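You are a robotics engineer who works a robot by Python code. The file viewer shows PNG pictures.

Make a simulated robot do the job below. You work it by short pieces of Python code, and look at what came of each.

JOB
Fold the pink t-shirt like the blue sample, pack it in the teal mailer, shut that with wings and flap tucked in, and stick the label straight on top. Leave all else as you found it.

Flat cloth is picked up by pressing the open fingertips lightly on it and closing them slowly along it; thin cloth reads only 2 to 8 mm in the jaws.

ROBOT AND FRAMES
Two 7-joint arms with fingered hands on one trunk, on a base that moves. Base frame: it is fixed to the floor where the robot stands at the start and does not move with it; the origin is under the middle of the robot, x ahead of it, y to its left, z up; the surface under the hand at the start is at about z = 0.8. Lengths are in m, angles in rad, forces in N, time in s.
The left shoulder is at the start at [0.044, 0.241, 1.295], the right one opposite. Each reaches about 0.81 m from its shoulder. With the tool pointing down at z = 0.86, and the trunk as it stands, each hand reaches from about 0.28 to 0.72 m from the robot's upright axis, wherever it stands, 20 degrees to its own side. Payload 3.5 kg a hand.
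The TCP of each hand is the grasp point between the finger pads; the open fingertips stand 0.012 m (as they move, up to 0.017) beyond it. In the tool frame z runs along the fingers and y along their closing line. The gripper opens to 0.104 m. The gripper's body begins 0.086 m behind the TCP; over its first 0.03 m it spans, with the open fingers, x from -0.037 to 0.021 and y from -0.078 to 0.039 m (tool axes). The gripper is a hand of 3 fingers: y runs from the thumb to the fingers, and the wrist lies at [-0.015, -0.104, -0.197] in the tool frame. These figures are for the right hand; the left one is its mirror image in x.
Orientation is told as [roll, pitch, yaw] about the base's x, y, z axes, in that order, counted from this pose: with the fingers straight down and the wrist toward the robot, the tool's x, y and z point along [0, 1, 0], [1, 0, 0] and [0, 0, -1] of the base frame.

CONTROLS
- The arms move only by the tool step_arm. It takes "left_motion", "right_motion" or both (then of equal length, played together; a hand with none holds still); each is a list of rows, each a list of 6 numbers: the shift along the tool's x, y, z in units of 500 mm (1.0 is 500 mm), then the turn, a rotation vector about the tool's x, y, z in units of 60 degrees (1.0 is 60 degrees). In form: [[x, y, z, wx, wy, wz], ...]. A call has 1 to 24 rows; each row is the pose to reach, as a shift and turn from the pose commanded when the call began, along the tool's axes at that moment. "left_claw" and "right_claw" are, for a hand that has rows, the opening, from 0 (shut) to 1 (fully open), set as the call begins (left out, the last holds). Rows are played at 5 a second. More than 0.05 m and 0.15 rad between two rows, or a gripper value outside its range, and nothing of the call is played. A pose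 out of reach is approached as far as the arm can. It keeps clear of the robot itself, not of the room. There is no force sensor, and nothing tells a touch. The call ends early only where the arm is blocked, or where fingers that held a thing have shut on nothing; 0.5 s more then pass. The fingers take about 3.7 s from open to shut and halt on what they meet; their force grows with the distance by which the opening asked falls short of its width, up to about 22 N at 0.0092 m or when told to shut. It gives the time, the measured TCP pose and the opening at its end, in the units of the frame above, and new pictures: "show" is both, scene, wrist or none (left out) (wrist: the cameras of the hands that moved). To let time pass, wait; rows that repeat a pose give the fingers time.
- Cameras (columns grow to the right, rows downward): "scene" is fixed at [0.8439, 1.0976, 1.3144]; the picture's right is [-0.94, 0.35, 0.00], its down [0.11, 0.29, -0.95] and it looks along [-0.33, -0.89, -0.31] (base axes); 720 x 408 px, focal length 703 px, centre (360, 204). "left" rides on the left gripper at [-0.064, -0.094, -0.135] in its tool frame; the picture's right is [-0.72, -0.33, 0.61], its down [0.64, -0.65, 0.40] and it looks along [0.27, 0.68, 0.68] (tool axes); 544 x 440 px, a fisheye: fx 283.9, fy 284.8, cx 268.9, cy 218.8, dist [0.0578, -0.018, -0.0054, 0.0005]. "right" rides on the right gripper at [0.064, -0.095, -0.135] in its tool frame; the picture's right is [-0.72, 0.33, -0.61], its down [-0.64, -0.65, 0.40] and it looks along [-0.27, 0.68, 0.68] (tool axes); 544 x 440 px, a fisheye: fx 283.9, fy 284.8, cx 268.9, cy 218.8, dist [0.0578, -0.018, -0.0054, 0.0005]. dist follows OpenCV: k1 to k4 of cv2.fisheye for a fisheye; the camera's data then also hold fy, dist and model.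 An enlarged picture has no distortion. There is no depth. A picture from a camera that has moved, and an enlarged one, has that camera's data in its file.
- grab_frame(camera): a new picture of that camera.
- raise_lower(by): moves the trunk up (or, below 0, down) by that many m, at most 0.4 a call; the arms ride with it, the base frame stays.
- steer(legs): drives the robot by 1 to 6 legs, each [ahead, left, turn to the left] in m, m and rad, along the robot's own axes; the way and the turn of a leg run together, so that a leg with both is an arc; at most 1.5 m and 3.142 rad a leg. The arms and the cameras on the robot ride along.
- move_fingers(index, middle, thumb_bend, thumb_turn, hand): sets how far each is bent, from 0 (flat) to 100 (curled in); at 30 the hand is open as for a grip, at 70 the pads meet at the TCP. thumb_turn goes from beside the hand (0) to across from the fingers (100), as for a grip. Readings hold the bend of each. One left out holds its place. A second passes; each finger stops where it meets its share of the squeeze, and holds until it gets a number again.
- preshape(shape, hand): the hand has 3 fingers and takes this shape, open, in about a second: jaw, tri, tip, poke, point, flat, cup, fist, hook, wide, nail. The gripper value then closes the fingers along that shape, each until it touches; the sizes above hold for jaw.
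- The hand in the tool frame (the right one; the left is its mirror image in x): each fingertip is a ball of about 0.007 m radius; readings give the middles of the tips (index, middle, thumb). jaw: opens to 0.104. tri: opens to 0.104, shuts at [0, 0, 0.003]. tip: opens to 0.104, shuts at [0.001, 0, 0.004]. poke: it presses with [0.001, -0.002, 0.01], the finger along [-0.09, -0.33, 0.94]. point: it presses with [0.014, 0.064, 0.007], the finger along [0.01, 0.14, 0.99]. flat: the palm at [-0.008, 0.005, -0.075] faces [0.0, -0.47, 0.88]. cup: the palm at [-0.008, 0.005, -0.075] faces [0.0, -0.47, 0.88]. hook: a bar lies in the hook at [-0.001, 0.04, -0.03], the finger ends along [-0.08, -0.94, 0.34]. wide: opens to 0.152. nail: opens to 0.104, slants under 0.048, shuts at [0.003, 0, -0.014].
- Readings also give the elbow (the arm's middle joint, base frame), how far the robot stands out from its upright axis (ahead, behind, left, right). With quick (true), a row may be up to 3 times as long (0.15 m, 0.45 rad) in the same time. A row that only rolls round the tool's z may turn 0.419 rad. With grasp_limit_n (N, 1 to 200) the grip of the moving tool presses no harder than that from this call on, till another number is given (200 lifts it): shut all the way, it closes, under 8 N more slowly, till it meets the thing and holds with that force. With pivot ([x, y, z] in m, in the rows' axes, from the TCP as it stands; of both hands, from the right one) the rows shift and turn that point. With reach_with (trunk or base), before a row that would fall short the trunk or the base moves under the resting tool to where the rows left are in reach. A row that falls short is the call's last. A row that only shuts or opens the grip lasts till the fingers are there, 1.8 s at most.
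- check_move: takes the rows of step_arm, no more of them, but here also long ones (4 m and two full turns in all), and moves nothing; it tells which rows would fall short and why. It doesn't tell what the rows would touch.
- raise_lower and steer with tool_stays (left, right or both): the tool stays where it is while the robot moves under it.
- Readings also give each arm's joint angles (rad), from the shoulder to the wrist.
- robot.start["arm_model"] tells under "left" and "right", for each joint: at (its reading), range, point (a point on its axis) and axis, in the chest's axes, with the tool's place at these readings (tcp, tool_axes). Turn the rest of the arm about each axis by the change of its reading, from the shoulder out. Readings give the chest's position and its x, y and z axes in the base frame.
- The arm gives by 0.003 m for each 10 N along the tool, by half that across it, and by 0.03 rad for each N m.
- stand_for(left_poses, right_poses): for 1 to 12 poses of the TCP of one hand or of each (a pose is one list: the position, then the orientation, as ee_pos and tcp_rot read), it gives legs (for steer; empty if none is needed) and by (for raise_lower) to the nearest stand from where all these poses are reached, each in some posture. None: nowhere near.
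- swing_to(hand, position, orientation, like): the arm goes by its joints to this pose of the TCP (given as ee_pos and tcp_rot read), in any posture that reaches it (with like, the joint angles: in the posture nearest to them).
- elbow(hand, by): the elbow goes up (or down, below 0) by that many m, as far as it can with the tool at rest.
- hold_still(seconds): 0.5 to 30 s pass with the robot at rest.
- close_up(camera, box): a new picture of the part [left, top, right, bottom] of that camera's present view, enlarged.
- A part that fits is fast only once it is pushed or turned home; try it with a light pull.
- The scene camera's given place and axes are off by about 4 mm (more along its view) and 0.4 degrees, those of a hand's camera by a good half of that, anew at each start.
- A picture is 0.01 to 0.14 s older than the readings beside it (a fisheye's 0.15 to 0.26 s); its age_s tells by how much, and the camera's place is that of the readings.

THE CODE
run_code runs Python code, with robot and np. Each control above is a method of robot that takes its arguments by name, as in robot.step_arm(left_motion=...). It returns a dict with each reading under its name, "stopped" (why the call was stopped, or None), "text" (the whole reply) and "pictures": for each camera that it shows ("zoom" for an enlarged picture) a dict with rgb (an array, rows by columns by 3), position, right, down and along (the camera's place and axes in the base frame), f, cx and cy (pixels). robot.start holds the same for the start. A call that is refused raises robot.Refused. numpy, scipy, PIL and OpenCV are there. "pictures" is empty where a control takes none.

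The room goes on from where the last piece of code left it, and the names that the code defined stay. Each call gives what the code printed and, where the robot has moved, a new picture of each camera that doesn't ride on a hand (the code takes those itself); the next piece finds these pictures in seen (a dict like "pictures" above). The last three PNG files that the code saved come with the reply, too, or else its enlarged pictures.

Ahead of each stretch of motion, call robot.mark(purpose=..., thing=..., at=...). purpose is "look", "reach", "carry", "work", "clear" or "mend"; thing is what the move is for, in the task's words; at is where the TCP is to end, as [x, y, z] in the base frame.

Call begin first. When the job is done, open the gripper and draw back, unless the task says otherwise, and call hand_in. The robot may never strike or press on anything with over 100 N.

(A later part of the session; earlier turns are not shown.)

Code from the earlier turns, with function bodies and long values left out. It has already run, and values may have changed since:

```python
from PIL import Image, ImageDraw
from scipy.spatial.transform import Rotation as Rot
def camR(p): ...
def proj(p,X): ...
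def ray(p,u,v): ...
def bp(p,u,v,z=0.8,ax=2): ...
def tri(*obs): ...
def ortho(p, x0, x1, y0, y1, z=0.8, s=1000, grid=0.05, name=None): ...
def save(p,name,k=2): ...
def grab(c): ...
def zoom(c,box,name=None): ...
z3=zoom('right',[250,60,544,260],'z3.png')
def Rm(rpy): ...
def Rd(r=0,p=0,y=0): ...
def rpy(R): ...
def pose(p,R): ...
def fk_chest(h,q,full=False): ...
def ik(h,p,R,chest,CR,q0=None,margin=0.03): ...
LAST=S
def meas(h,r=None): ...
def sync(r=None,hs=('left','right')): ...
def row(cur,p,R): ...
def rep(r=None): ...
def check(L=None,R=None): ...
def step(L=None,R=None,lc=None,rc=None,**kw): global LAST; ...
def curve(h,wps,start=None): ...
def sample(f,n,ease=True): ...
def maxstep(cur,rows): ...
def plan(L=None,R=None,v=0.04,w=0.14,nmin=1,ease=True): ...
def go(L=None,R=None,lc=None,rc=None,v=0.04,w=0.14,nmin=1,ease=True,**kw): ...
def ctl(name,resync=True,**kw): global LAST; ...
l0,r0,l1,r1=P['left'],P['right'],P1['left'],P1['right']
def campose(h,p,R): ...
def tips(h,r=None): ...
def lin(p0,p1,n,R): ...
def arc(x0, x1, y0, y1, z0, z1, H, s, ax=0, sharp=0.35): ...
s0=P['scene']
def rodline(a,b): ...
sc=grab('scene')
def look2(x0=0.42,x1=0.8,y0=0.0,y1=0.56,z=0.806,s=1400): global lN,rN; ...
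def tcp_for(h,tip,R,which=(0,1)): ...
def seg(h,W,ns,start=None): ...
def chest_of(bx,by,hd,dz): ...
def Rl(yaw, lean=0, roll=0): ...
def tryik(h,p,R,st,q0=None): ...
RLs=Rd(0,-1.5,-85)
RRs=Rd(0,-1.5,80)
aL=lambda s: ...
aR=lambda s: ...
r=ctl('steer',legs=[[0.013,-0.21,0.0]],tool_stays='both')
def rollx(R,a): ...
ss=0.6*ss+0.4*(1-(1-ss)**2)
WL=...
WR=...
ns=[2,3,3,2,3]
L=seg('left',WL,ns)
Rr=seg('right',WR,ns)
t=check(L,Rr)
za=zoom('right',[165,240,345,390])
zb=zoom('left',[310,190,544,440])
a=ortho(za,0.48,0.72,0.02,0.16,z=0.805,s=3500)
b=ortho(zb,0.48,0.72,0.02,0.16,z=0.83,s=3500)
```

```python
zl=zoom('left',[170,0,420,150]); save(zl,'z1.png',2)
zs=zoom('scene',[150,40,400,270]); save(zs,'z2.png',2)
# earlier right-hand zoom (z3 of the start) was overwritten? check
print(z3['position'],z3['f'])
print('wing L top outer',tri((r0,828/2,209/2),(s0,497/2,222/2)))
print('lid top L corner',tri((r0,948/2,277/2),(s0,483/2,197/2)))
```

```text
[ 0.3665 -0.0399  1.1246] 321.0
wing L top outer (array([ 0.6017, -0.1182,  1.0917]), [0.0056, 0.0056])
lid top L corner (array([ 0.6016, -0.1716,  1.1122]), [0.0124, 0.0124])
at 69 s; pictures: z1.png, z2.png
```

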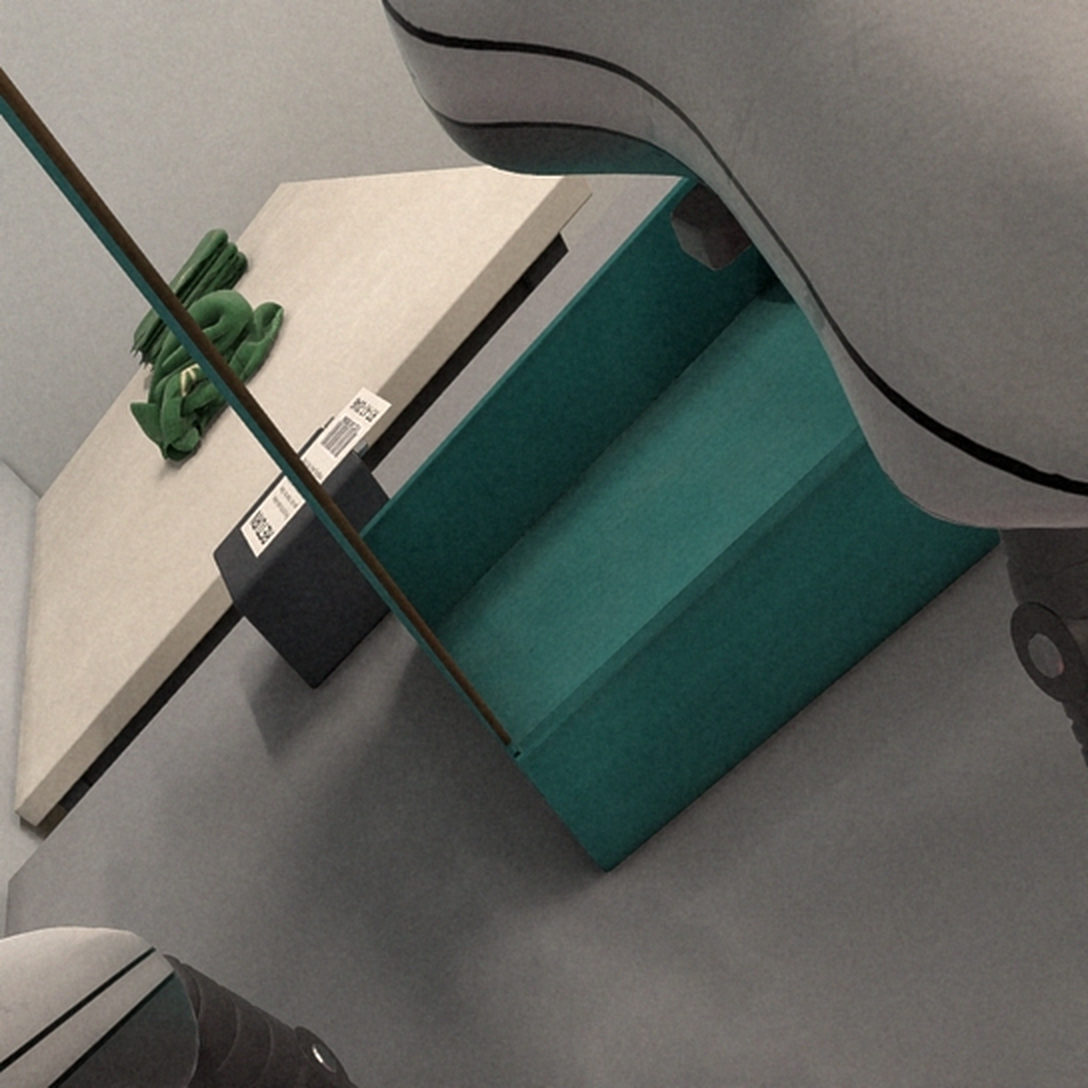

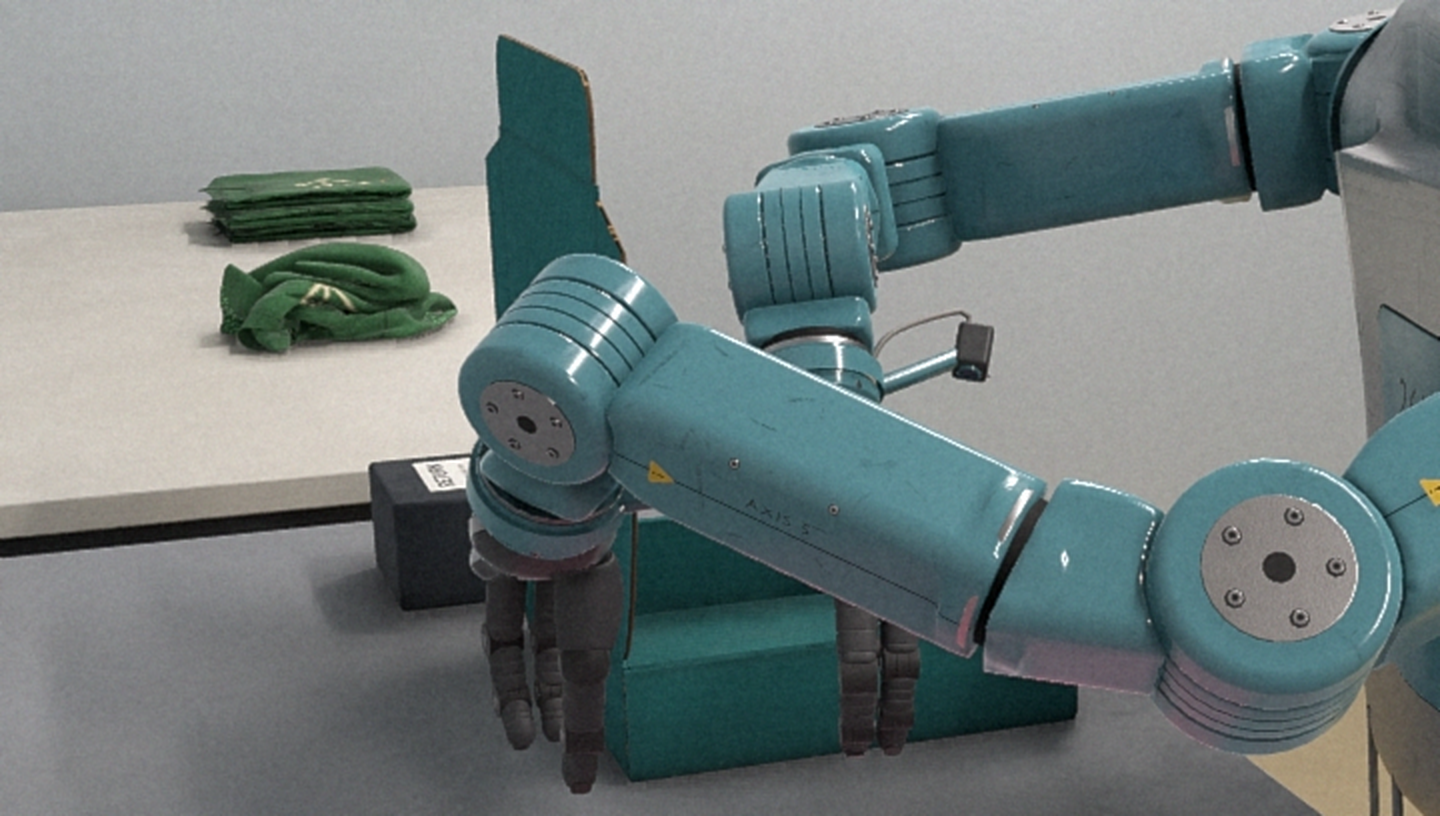

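```python
robot.mark(purpose='reach',thing='folded pink t-shirt, open end',at=[0.661,0.090,0.815])
L=seg('left',[([0.661,0.090,0.855],RLs),([0.661,0.090,0.815],RLs)],[3,5]); Rr=seg('right',[([0.531,0.089,0.855],RRs),([0.531,0.089,0.815],RRs)],[3,5])
t=check(L,Rr)
if 'fall short' not in t:
    r=step(L,Rr); rep(); print(tips('left').tolist(),tips('right').tolist())
a=zoom('left',[220,190,380,350]); b=zoom('right',[170,190,330,350]); save(np.hstack([a['rgb'],b['rgb']]),'z1.png',1.3)
save(zoom('scene',[180,250,420,400]),'z3.png',1.6)
```

```text
every row is in reach
left fingertips at the last pose, as now bent (base frame): [[0.657, 0.061, 0.812], [0.674, 0.063, 0.812], [0.658, 0.119, 0.811]]
right fingertips at the last pose, as now bent (base frame): [[0.529, 0.117, 0.812], [0.546, 0.115, 0.812], [0.526, 0.06, 0.812]]
t 71.5 stopped: None
  left [0.6607 0.089  0.8186] [  0.2  -1.3 -85. ] w 0.042 err [-0.0003 -0.001   0.0036] elb [0.419, 0.325, 0.98]
  right [0.5305 0.0901 0.8184] [-0.2 -1.9 79.9] w 0.0419 err [-0.0005  0.0011  0.0034] elb [0.401, -0.27, 1.044]
[[0.6572, 0.0609, 0.8153], [0.6739, 0.0621, 0.8145], [0.6587, 0.1175, 0.815]] [[0.5293, 0.1174, 0.815], [0.547, 0.1142, 0.815], [0.5251, 0.0613, 0.8145]]
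at 72 s; pictures: scene, z1.png, z3.png
```

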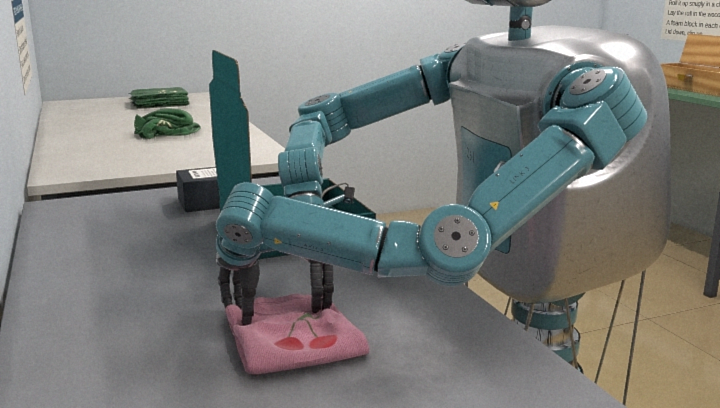

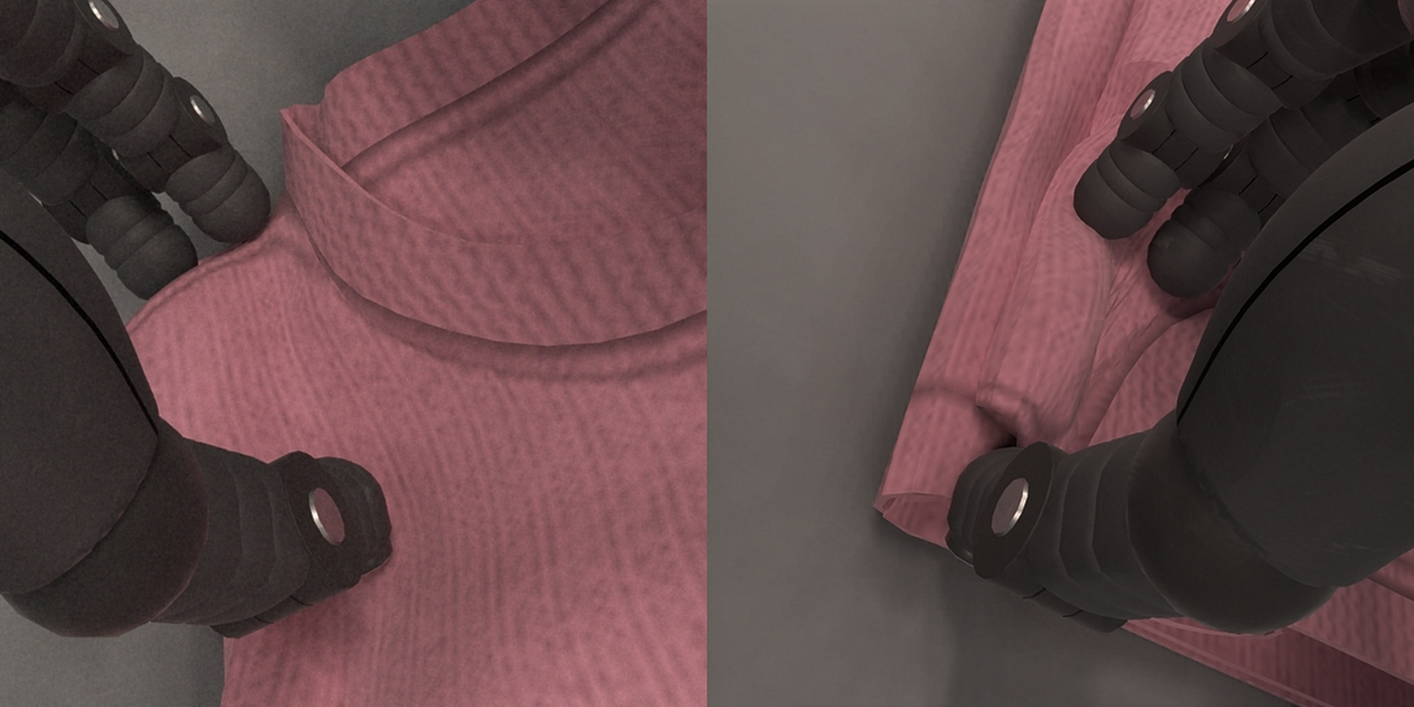

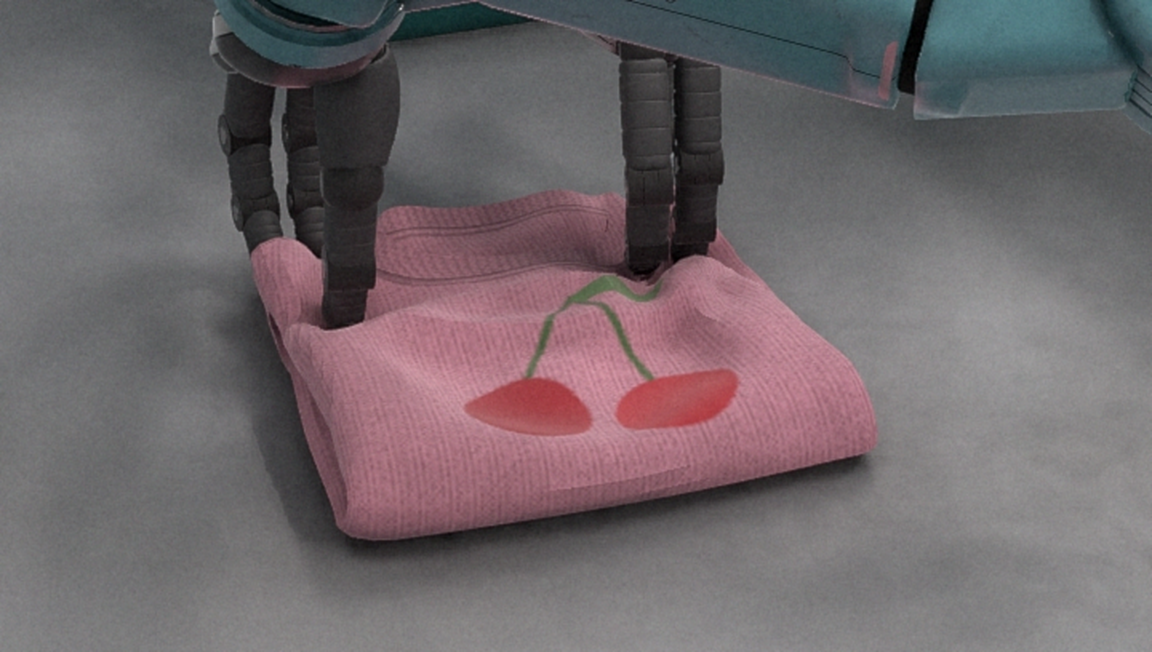

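```python
robot.mark(purpose='work',thing='folded pink t-shirt, pinch',at=[0.660,0.108,0.815])
RL4=rollx(RLs,4); RR4=rollx(RRs,4)
step([([0.661,0.090,0.8145],RL4)],[([0.531,0.089,0.8145],RR4)]); rep(); print(tips('left').tolist(),tips('right').tolist())
L=lin([0.661,0.090,0.8145],[0.660,0.108,0.8145],5,RL4); L+=[L[-1]]*4
Rr=lin([0.531,0.089,0.8145],[0.533,0.107,0.8145],5,RR4); Rr+=[Rr[-1]]*4
r=step(L,Rr,0,0); rep(); print(tips('left').tolist(),tips('right').tolist())
a=zoom('left',[220,190,380,350]); b=zoom('right',[170,190,330,350]); save(np.hstack([a['rgb'],b['rgb']]),'z2.png',1.2)
robot.mark(purpose='carry',thing='folded pink t-shirt',at=[0.525,-0.365,0.83])
go([([0.657,0.115,0.875],RL4)],[([0.530,0.114,0.875],RR4)],v=0.018)
a=zoom('left',[200,150,420,370]); b=zoom('right',[130,170,350,390]); save(np.hstack([a['rgb'],b['rgb']]),'z1.png',1.3)
save(zoom('scene',[180,230,420,400]),'z3.png',1.6)
```

```text
t 72.9 stopped: None
  left [0.6608 0.0901 0.8171] [  0.4   2.6 -85.1] w 0.041 err [-0.0002  0.0001  0.0026] elb [0.423, 0.32, 0.985]
  right [0.5303 0.0895 0.8174] [ 0.5 -5.7 79.9] w 0.0428 err [-0.0007  0.0005  0.0029] elb [0.395, -0.28, 1.035]
[[0.6572, 0.0623, 0.8119], [0.674, 0.0635, 0.8111], [0.6586, 0.1188, 0.8156]] [[0.5302, 0.1198, 0.8169], [0.547, 0.1153, 0.8156], [0.5249, 0.061, 0.8116]]
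t 75.3 stopped: None
  left [0.66   0.1061 0.8175] [  0.3   2.4 -85.1] w 0.0065 err [ 0.     -0.0019  0.003 ] elb [0.421, 0.333, 0.986]
  right [0.5329 0.1077 0.8183] [ 0.5 -5.8 79.9] w 0.0106 err [-0.0001  0.0007  0.0038] elb [0.399, -0.263, 1.035]
[[0.6548, 0.0953, 0.8126], [0.6713, 0.1032, 0.8134], [0.6586, 0.1212, 0.8158]] [[0.5271, 0.1126, 0.8143], [0.5456, 0.1154, 0.8171], [0.5313, 0.0928, 0.8157]]
t 77.2 stopped: None
  left [0.6565 0.1154 0.8749] [  0.2   2.5 -85.1] w 0.0012 err [-0.0005  0.0004 -0.0001] elb [0.428, 0.346, 1.003]
  right [0.5296 0.114  0.8753] [ 0.6 -5.4 79.9] w 0.0 err [-0.0004  0.      0.0003] elb [0.408, -0.264, 1.062]
at 77 s; pictures: scene, z2.png, z1.png, z3.png
```

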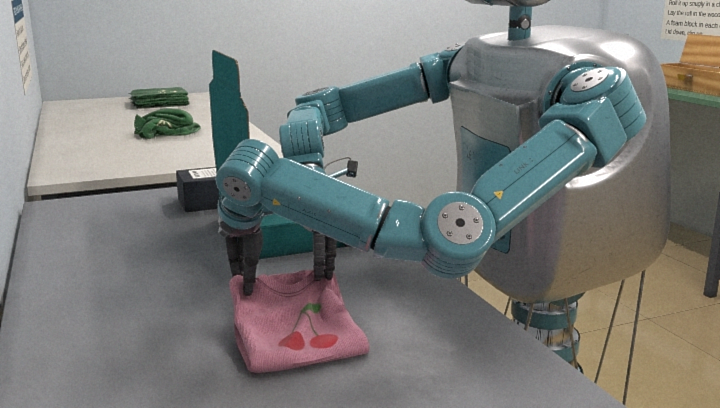

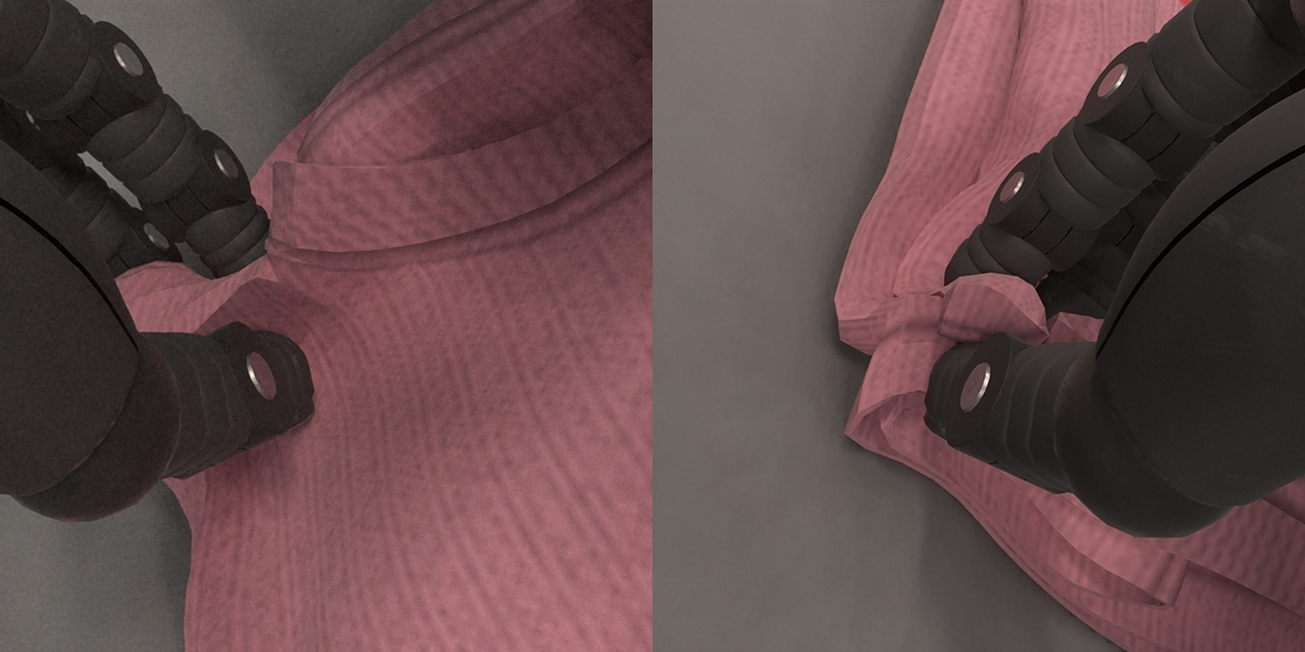

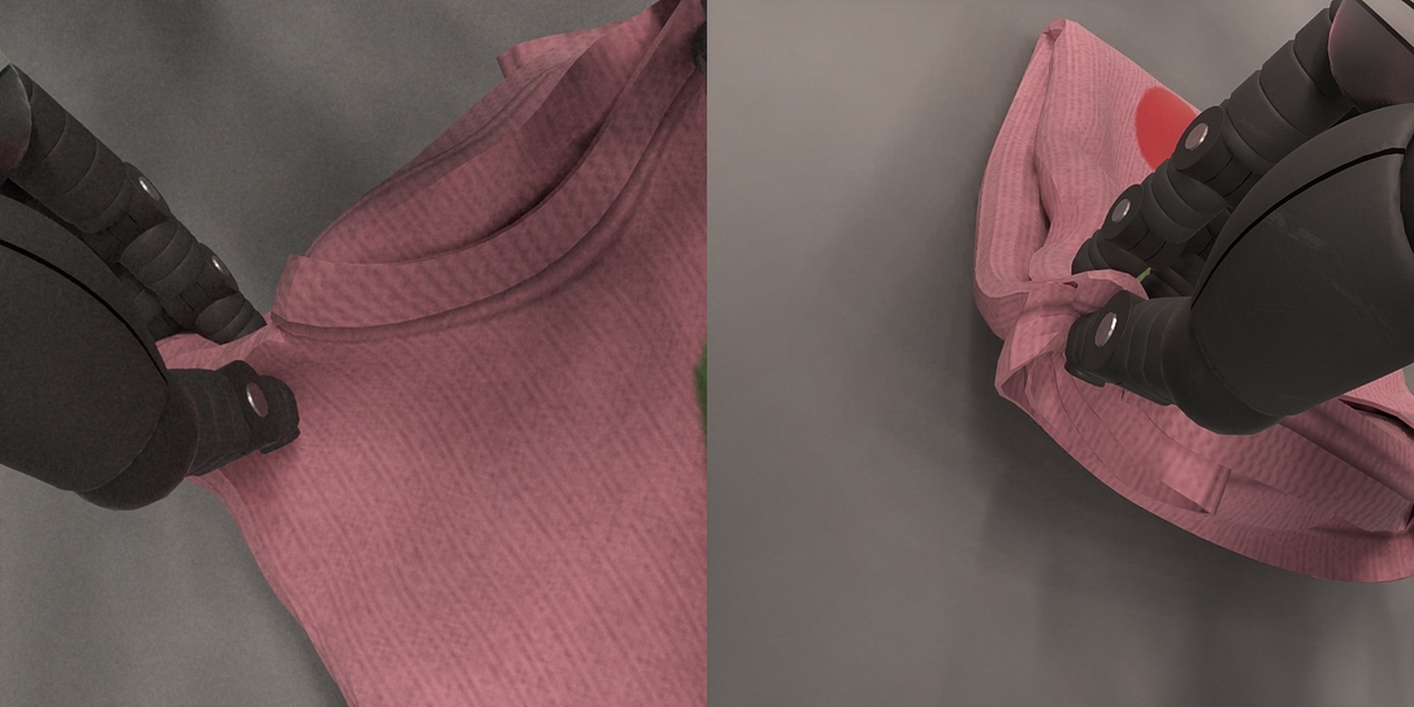

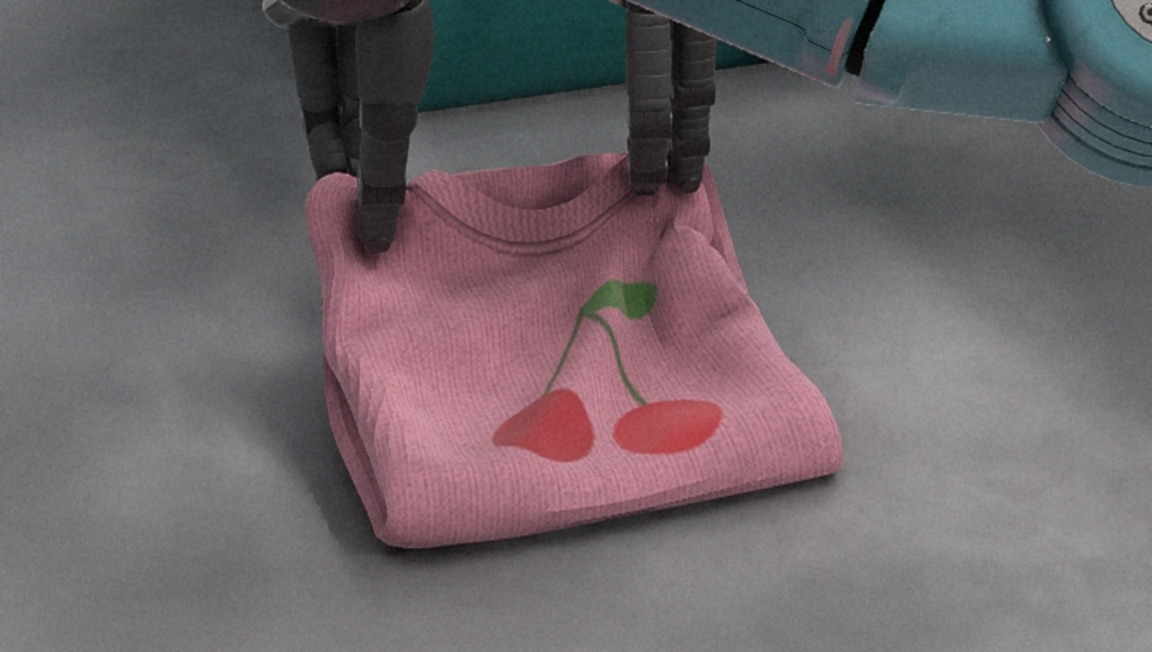

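```python
save(zoom('right',[200,240,440,440]),'z2.png',1.5)
def leany(R,a): return Rot.from_euler('y',np.radians(a)).as_matrix()@R
go([([0.645,0.118,0.93],leany(RL4,-3))],[([0.518,0.117,0.93],leany(RR4,-3))],v=0.025)
if not LAST['stopped']:
    ctl('raise_lower',by=0.13); rep(); print(LAST['chest position'])
save(zoom('scene',[120,130,500,400]),'z3.png',1.8)
lN=grab('left'); rN=grab('right');save(np.hstack([lN['rgb'],rN['rgb']]),'z1.png',1.4)
```

```text
t 78.5 stopped: None
  left [0.6448 0.1177 0.9298] [  3.3   2.2 -84.9] w 0.001 err [-0.0002 -0.0003 -0.0002] elb [0.431, 0.36, 1.015]
  right [0.5179 0.117  0.9307] [-2.2 -6.1 80. ] w 0.0 err [-0.0001  0.      0.0007] elb [0.414, -0.272, 1.095]
t 80.8 stopped: None
  left [0.6454 0.1173 1.0592] [  3.6   2.  -84.9] w 0.001 err [0. 0. 0.] elb [0.406, 0.333, 1.16]
  right [0.5186 0.1164 1.0596] [-2.1 -6.  80.1] w 0.0 err [0. 0. 0.] elb [0.368, -0.239, 1.166]
[0.0901, 0.0554, 1.2769]
at 82 s; pictures: scene, z2.png, z3.png, z1.png
```

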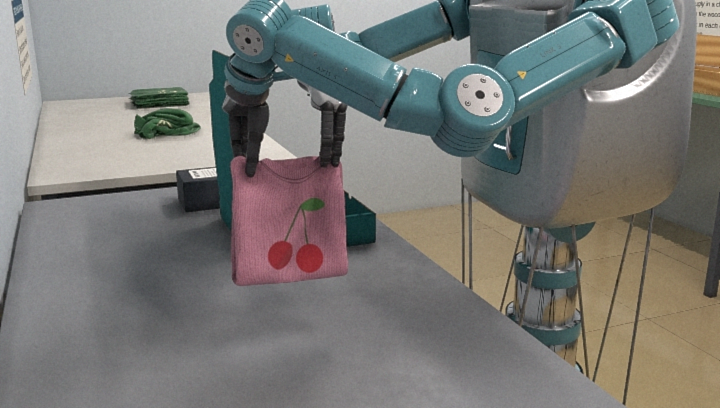

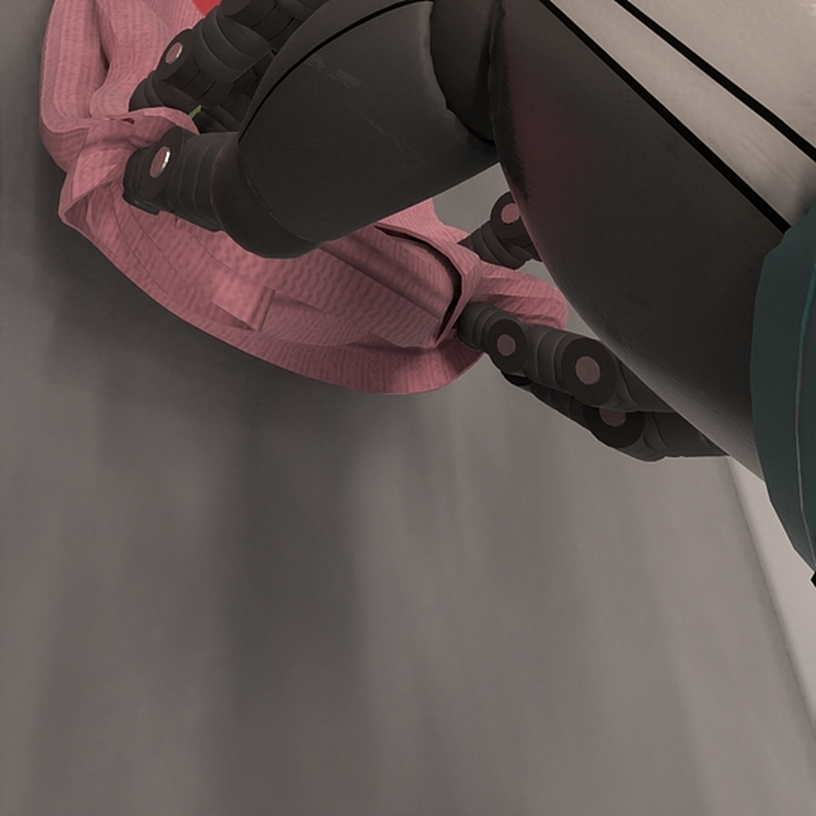

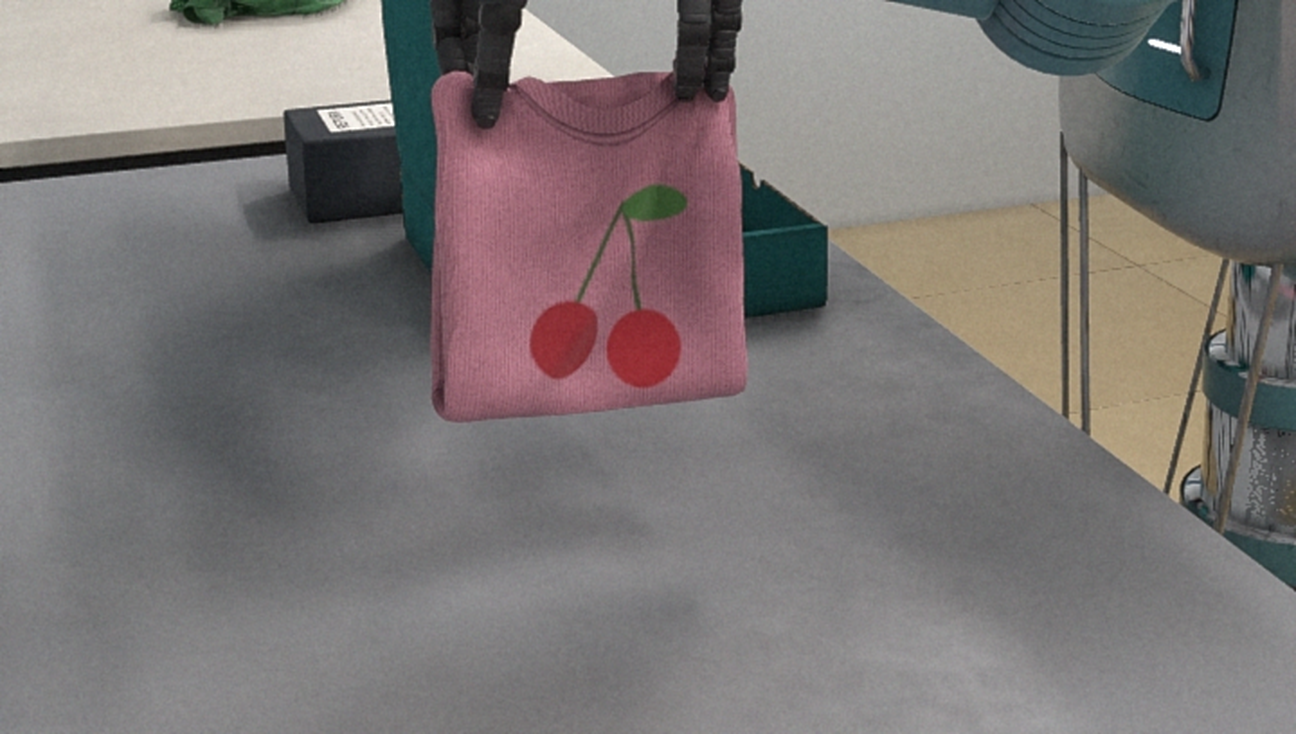

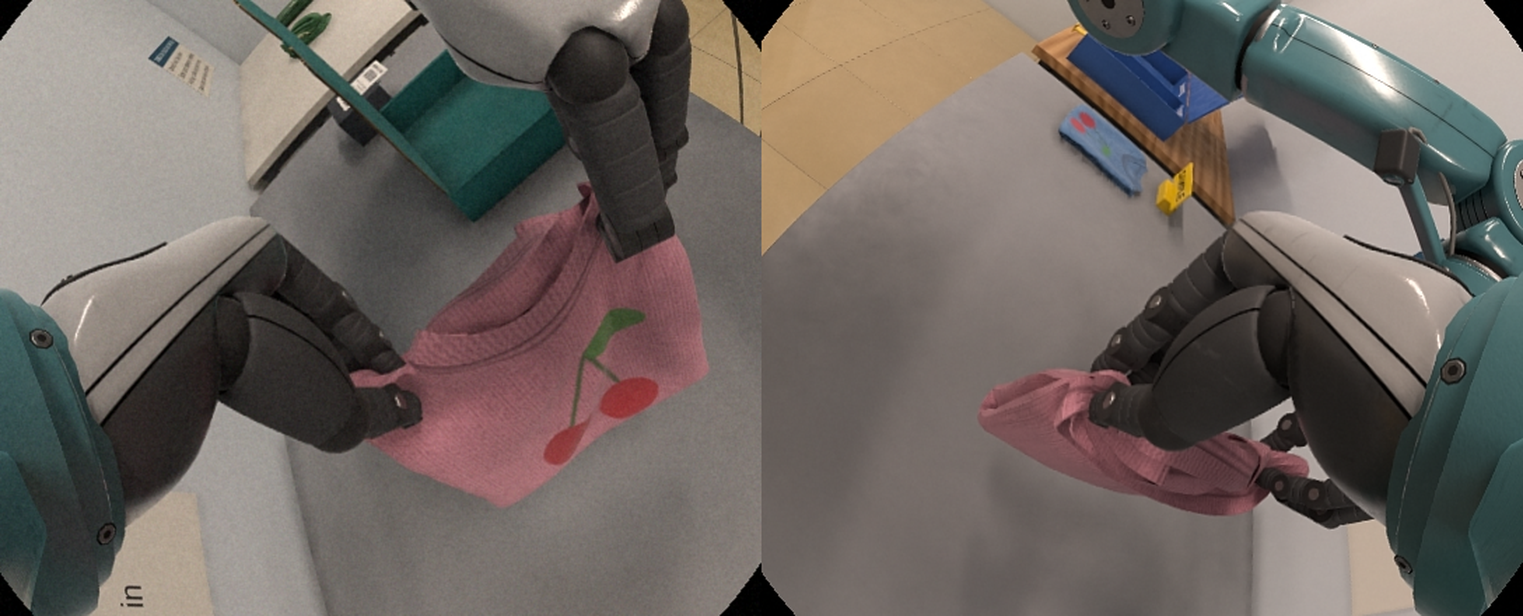

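```python
zz=zoom('scene',[200,140,380,300])
print('bottom',bp(sc,236,285,0.125,1).round(3),bp(sc,347,274,0.125,1).round(3))
bx,by,hd=LAST['robot x, y, heading']; print(bx,by,hd)
tb=np.array([0.04,-0.28,0.0])
Rzb=Rot.from_euler('z',hd).as_matrix()
def pre(p,R): return (np.array([bx,by,0])+Rzb@(np.array(p)-[tb[0],tb[1],0]),Rzb@R)
RLc=leany(RL4,-9); RRc=leany(RR4,-5)
pl=pre([0.5255,-0.205,1.082],RLc); pr=pre([0.3985,-0.206,1.082],RRc); print(pl[0],pr[0])
L,Rr=plan([pl],[pr],v=0.025)
t=check(L,Rr)
if 'fall short' not in t:
    step(L,Rr); rep()
    d=Rzb.T@np.array([tb[0]-bx,tb[1]-by,0]); print(d)
    # a leg with a turn is an arc: its way runs along the turning axes, so aim along the mean heading
    d2=Rot.from_euler('z',hd/2).as_matrix().T@np.array([tb[0]-bx,tb[1]-by,0]); print(d2)
```

```text
bottom [0.682 0.125 0.869] [0.505 0.125 0.86 ]
0.0587 0.0517 -0.08
[0.54864083 0.08766154 1.082     ] [0.4219671  0.09681391 1.082     ]
every row is in reach
left fingertips at the last pose, as now bent (base frame): [[0.546, 0.083, 1.08], [0.557, 0.085, 1.08], [0.549, 0.101, 1.081]]
right fingertips at the last pose, as now bent (base frame): [[0.415, 0.102, 1.078], [0.434, 0.101, 1.08], [0.419, 0.085, 1.078]]
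t 83.7 stopped: None
  left [0.5479 0.0881 1.0826] [  9.    1.8 -89.2] w 0.001 err [-0.0007  0.0004  0.0006] elb [0.381, 0.358, 1.121]
  right [0.421  0.0965 1.0821] [-4.3 -6.2 76. ] w 0.0 err [-0.001  -0.0003  0.0001] elb [0.353, -0.279, 1.157]
[ 0.00786751 -0.33213353  0.        ]
[-0.00542058 -0.33218248  0.        ]
at 84 s; pictures: scene, 185_zoom.png
```

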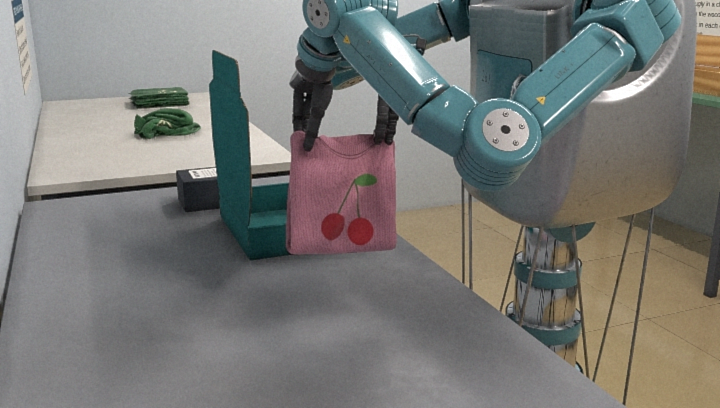

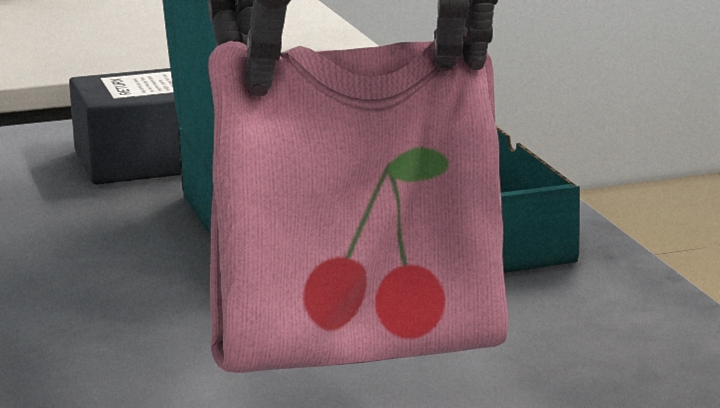

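```python
r=ctl('steer',legs=[[float(d2[0]),float(d2[1]),-hd]]); rep(); print(r['robot x, y, heading'],r['chest position'])
save(zoom('scene',[150,60,450,290]),'z3.png',1.8)
look2(0.28,0.66,-0.5,-0.1,z=0.866,s=1800)
```

```text
t 86.6 stopped: None
  left [ 0.5247 -0.2103  1.0833] [  9.    1.8 -84.7] w 0.001 err [0. 0. 0.] elb [0.337, 0.046, 1.121]
  right [ 0.3977 -0.2116  1.0823] [-4.2 -6.2 80.7] w 0.0 err [0. 0. 0.] elb [0.36, -0.591, 1.158]
[0.0425, -0.2802, -0.001] [0.0705, -0.2796, 1.277]
at 88 s; pictures: scene, z3.png, o1.png, z1.png
```

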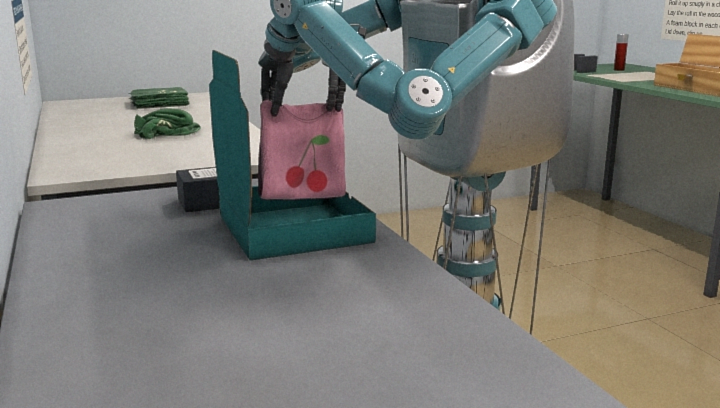

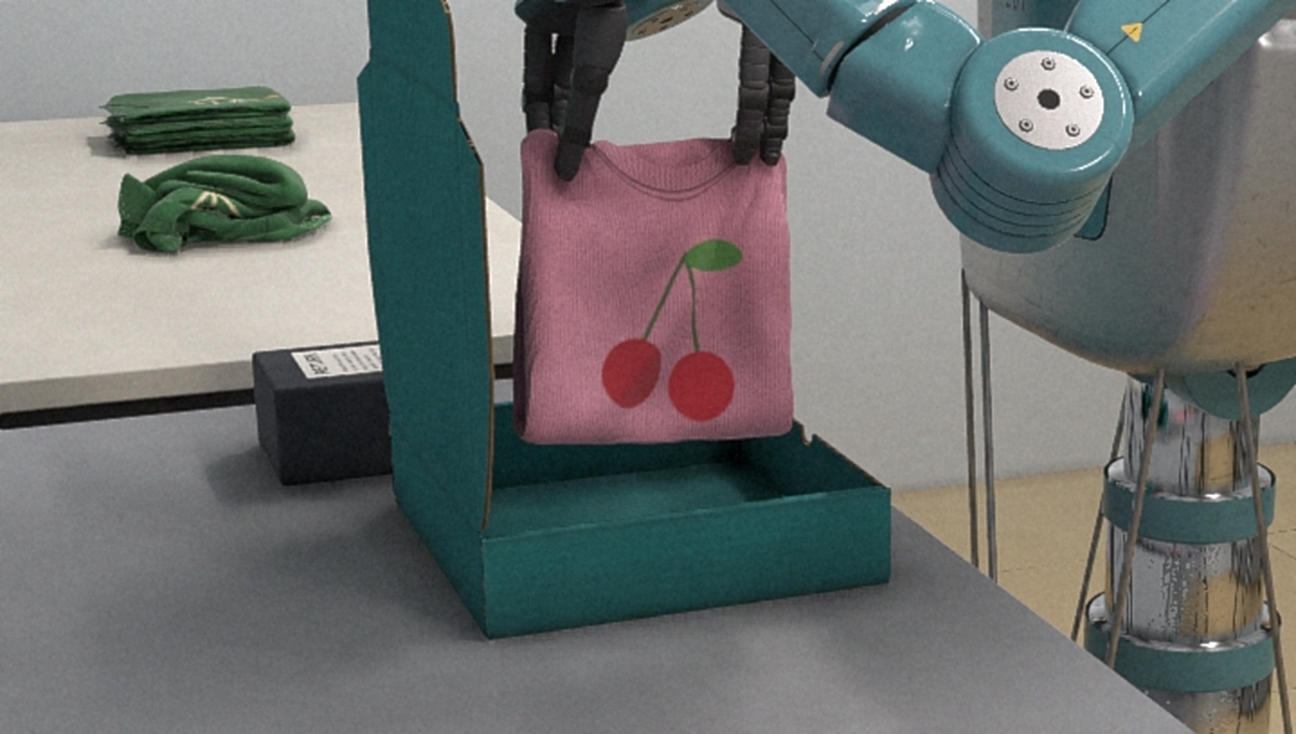

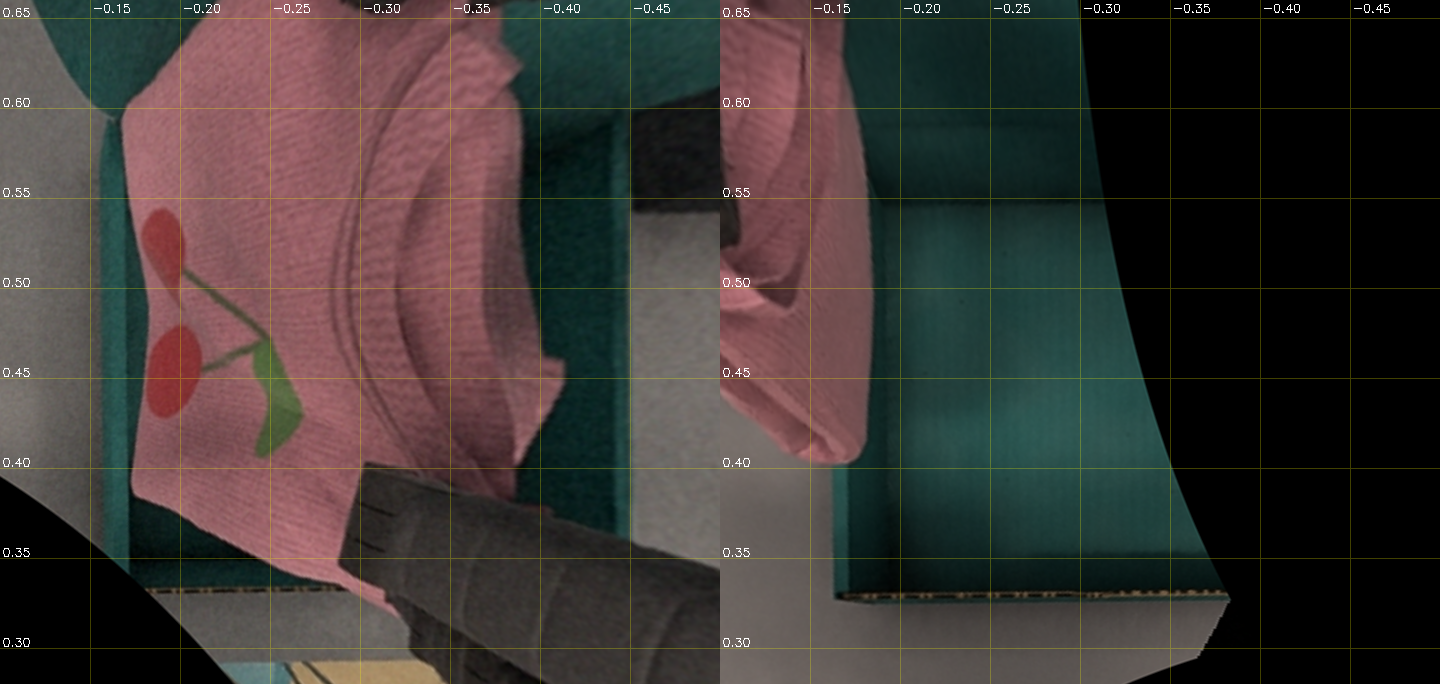

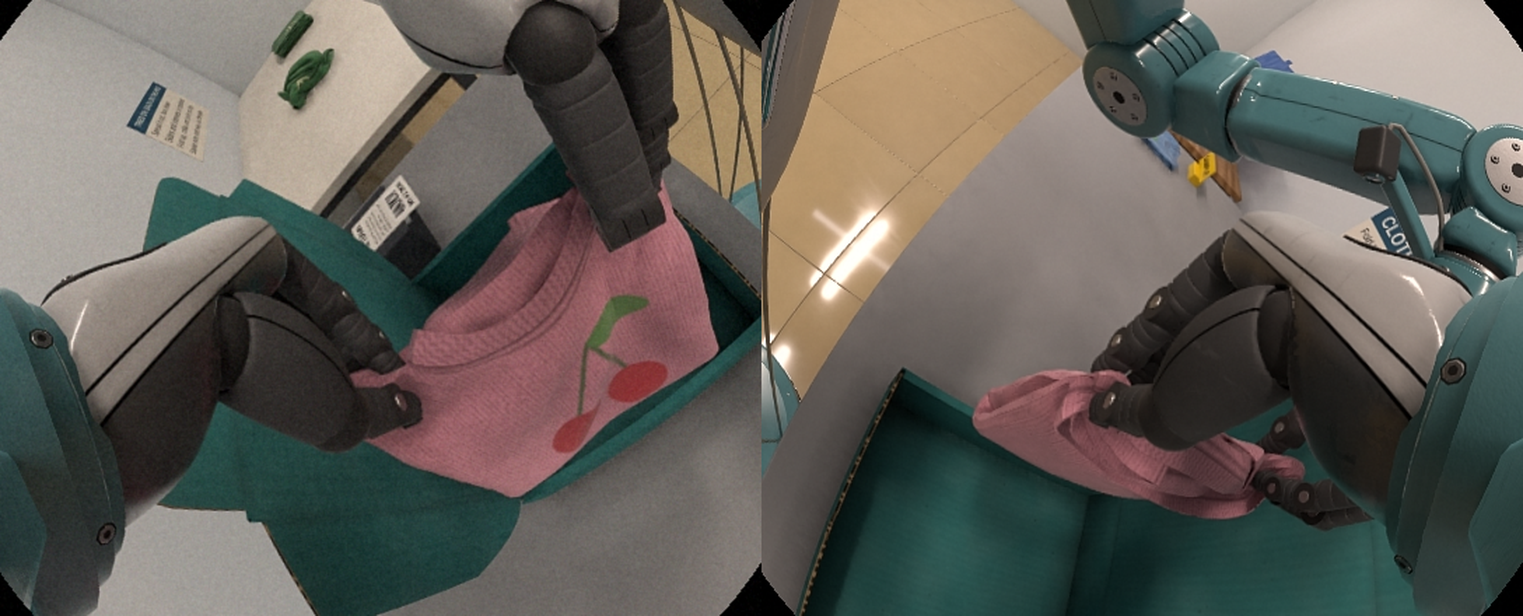

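```python
print(tri((lN,716/1.4,354/1.4),(rN,(976-762)/1.4,418/1.4)))
path=[(-0.228,1.07),(-0.236,1.0),(-0.275,0.955),(-0.318,0.895),(-0.348,0.838)]
WL=[([0.5255,y+0.001,z],RLc) for y,z in path]; WR=[([0.3985,y,z],RRc) for y,z in path]
ns=[2,3,3,3,4]
L=seg('left',WL,ns); Rr=seg('right',WR,ns)
t=check(L,Rr)
if 'fall short' not in t:
    step(L,Rr); rep()
save(zoom('scene',[200,120,420,270]),'z3.png',1.8)
look2(0.28,0.66,-0.5,-0.1,z=0.82,s=1800)
```

```text
(array([ 0.3959, -0.1738,  0.8851]), [0.0053, 0.0053])
every row is in reach
left fingertips at the last pose, as now bent (base frame): [[0.523, -0.352, 0.834], [0.534, -0.349, 0.835], [0.525, -0.334, 0.835]]
right fingertips at the last pose, as now bent (base frame): [[0.393, -0.344, 0.834], [0.411, -0.344, 0.836], [0.398, -0.361, 0.834]]
t 91.8 stopped: None
  left [ 0.5254 -0.3475  0.8383] [  9.3   1.5 -84.7] w 0.001 err [-0.0001 -0.0005  0.0003] elb [0.294, -0.061, 1.052]
  right [ 0.3983 -0.3483  0.8384] [-4.2 -6.2 80.7] w 0.0 err [-0.0002 -0.0003  0.0004] elb [0.242, -0.707, 1.091]
at 92 s; pictures: scene, z3.png, o1.png, z1.png
```

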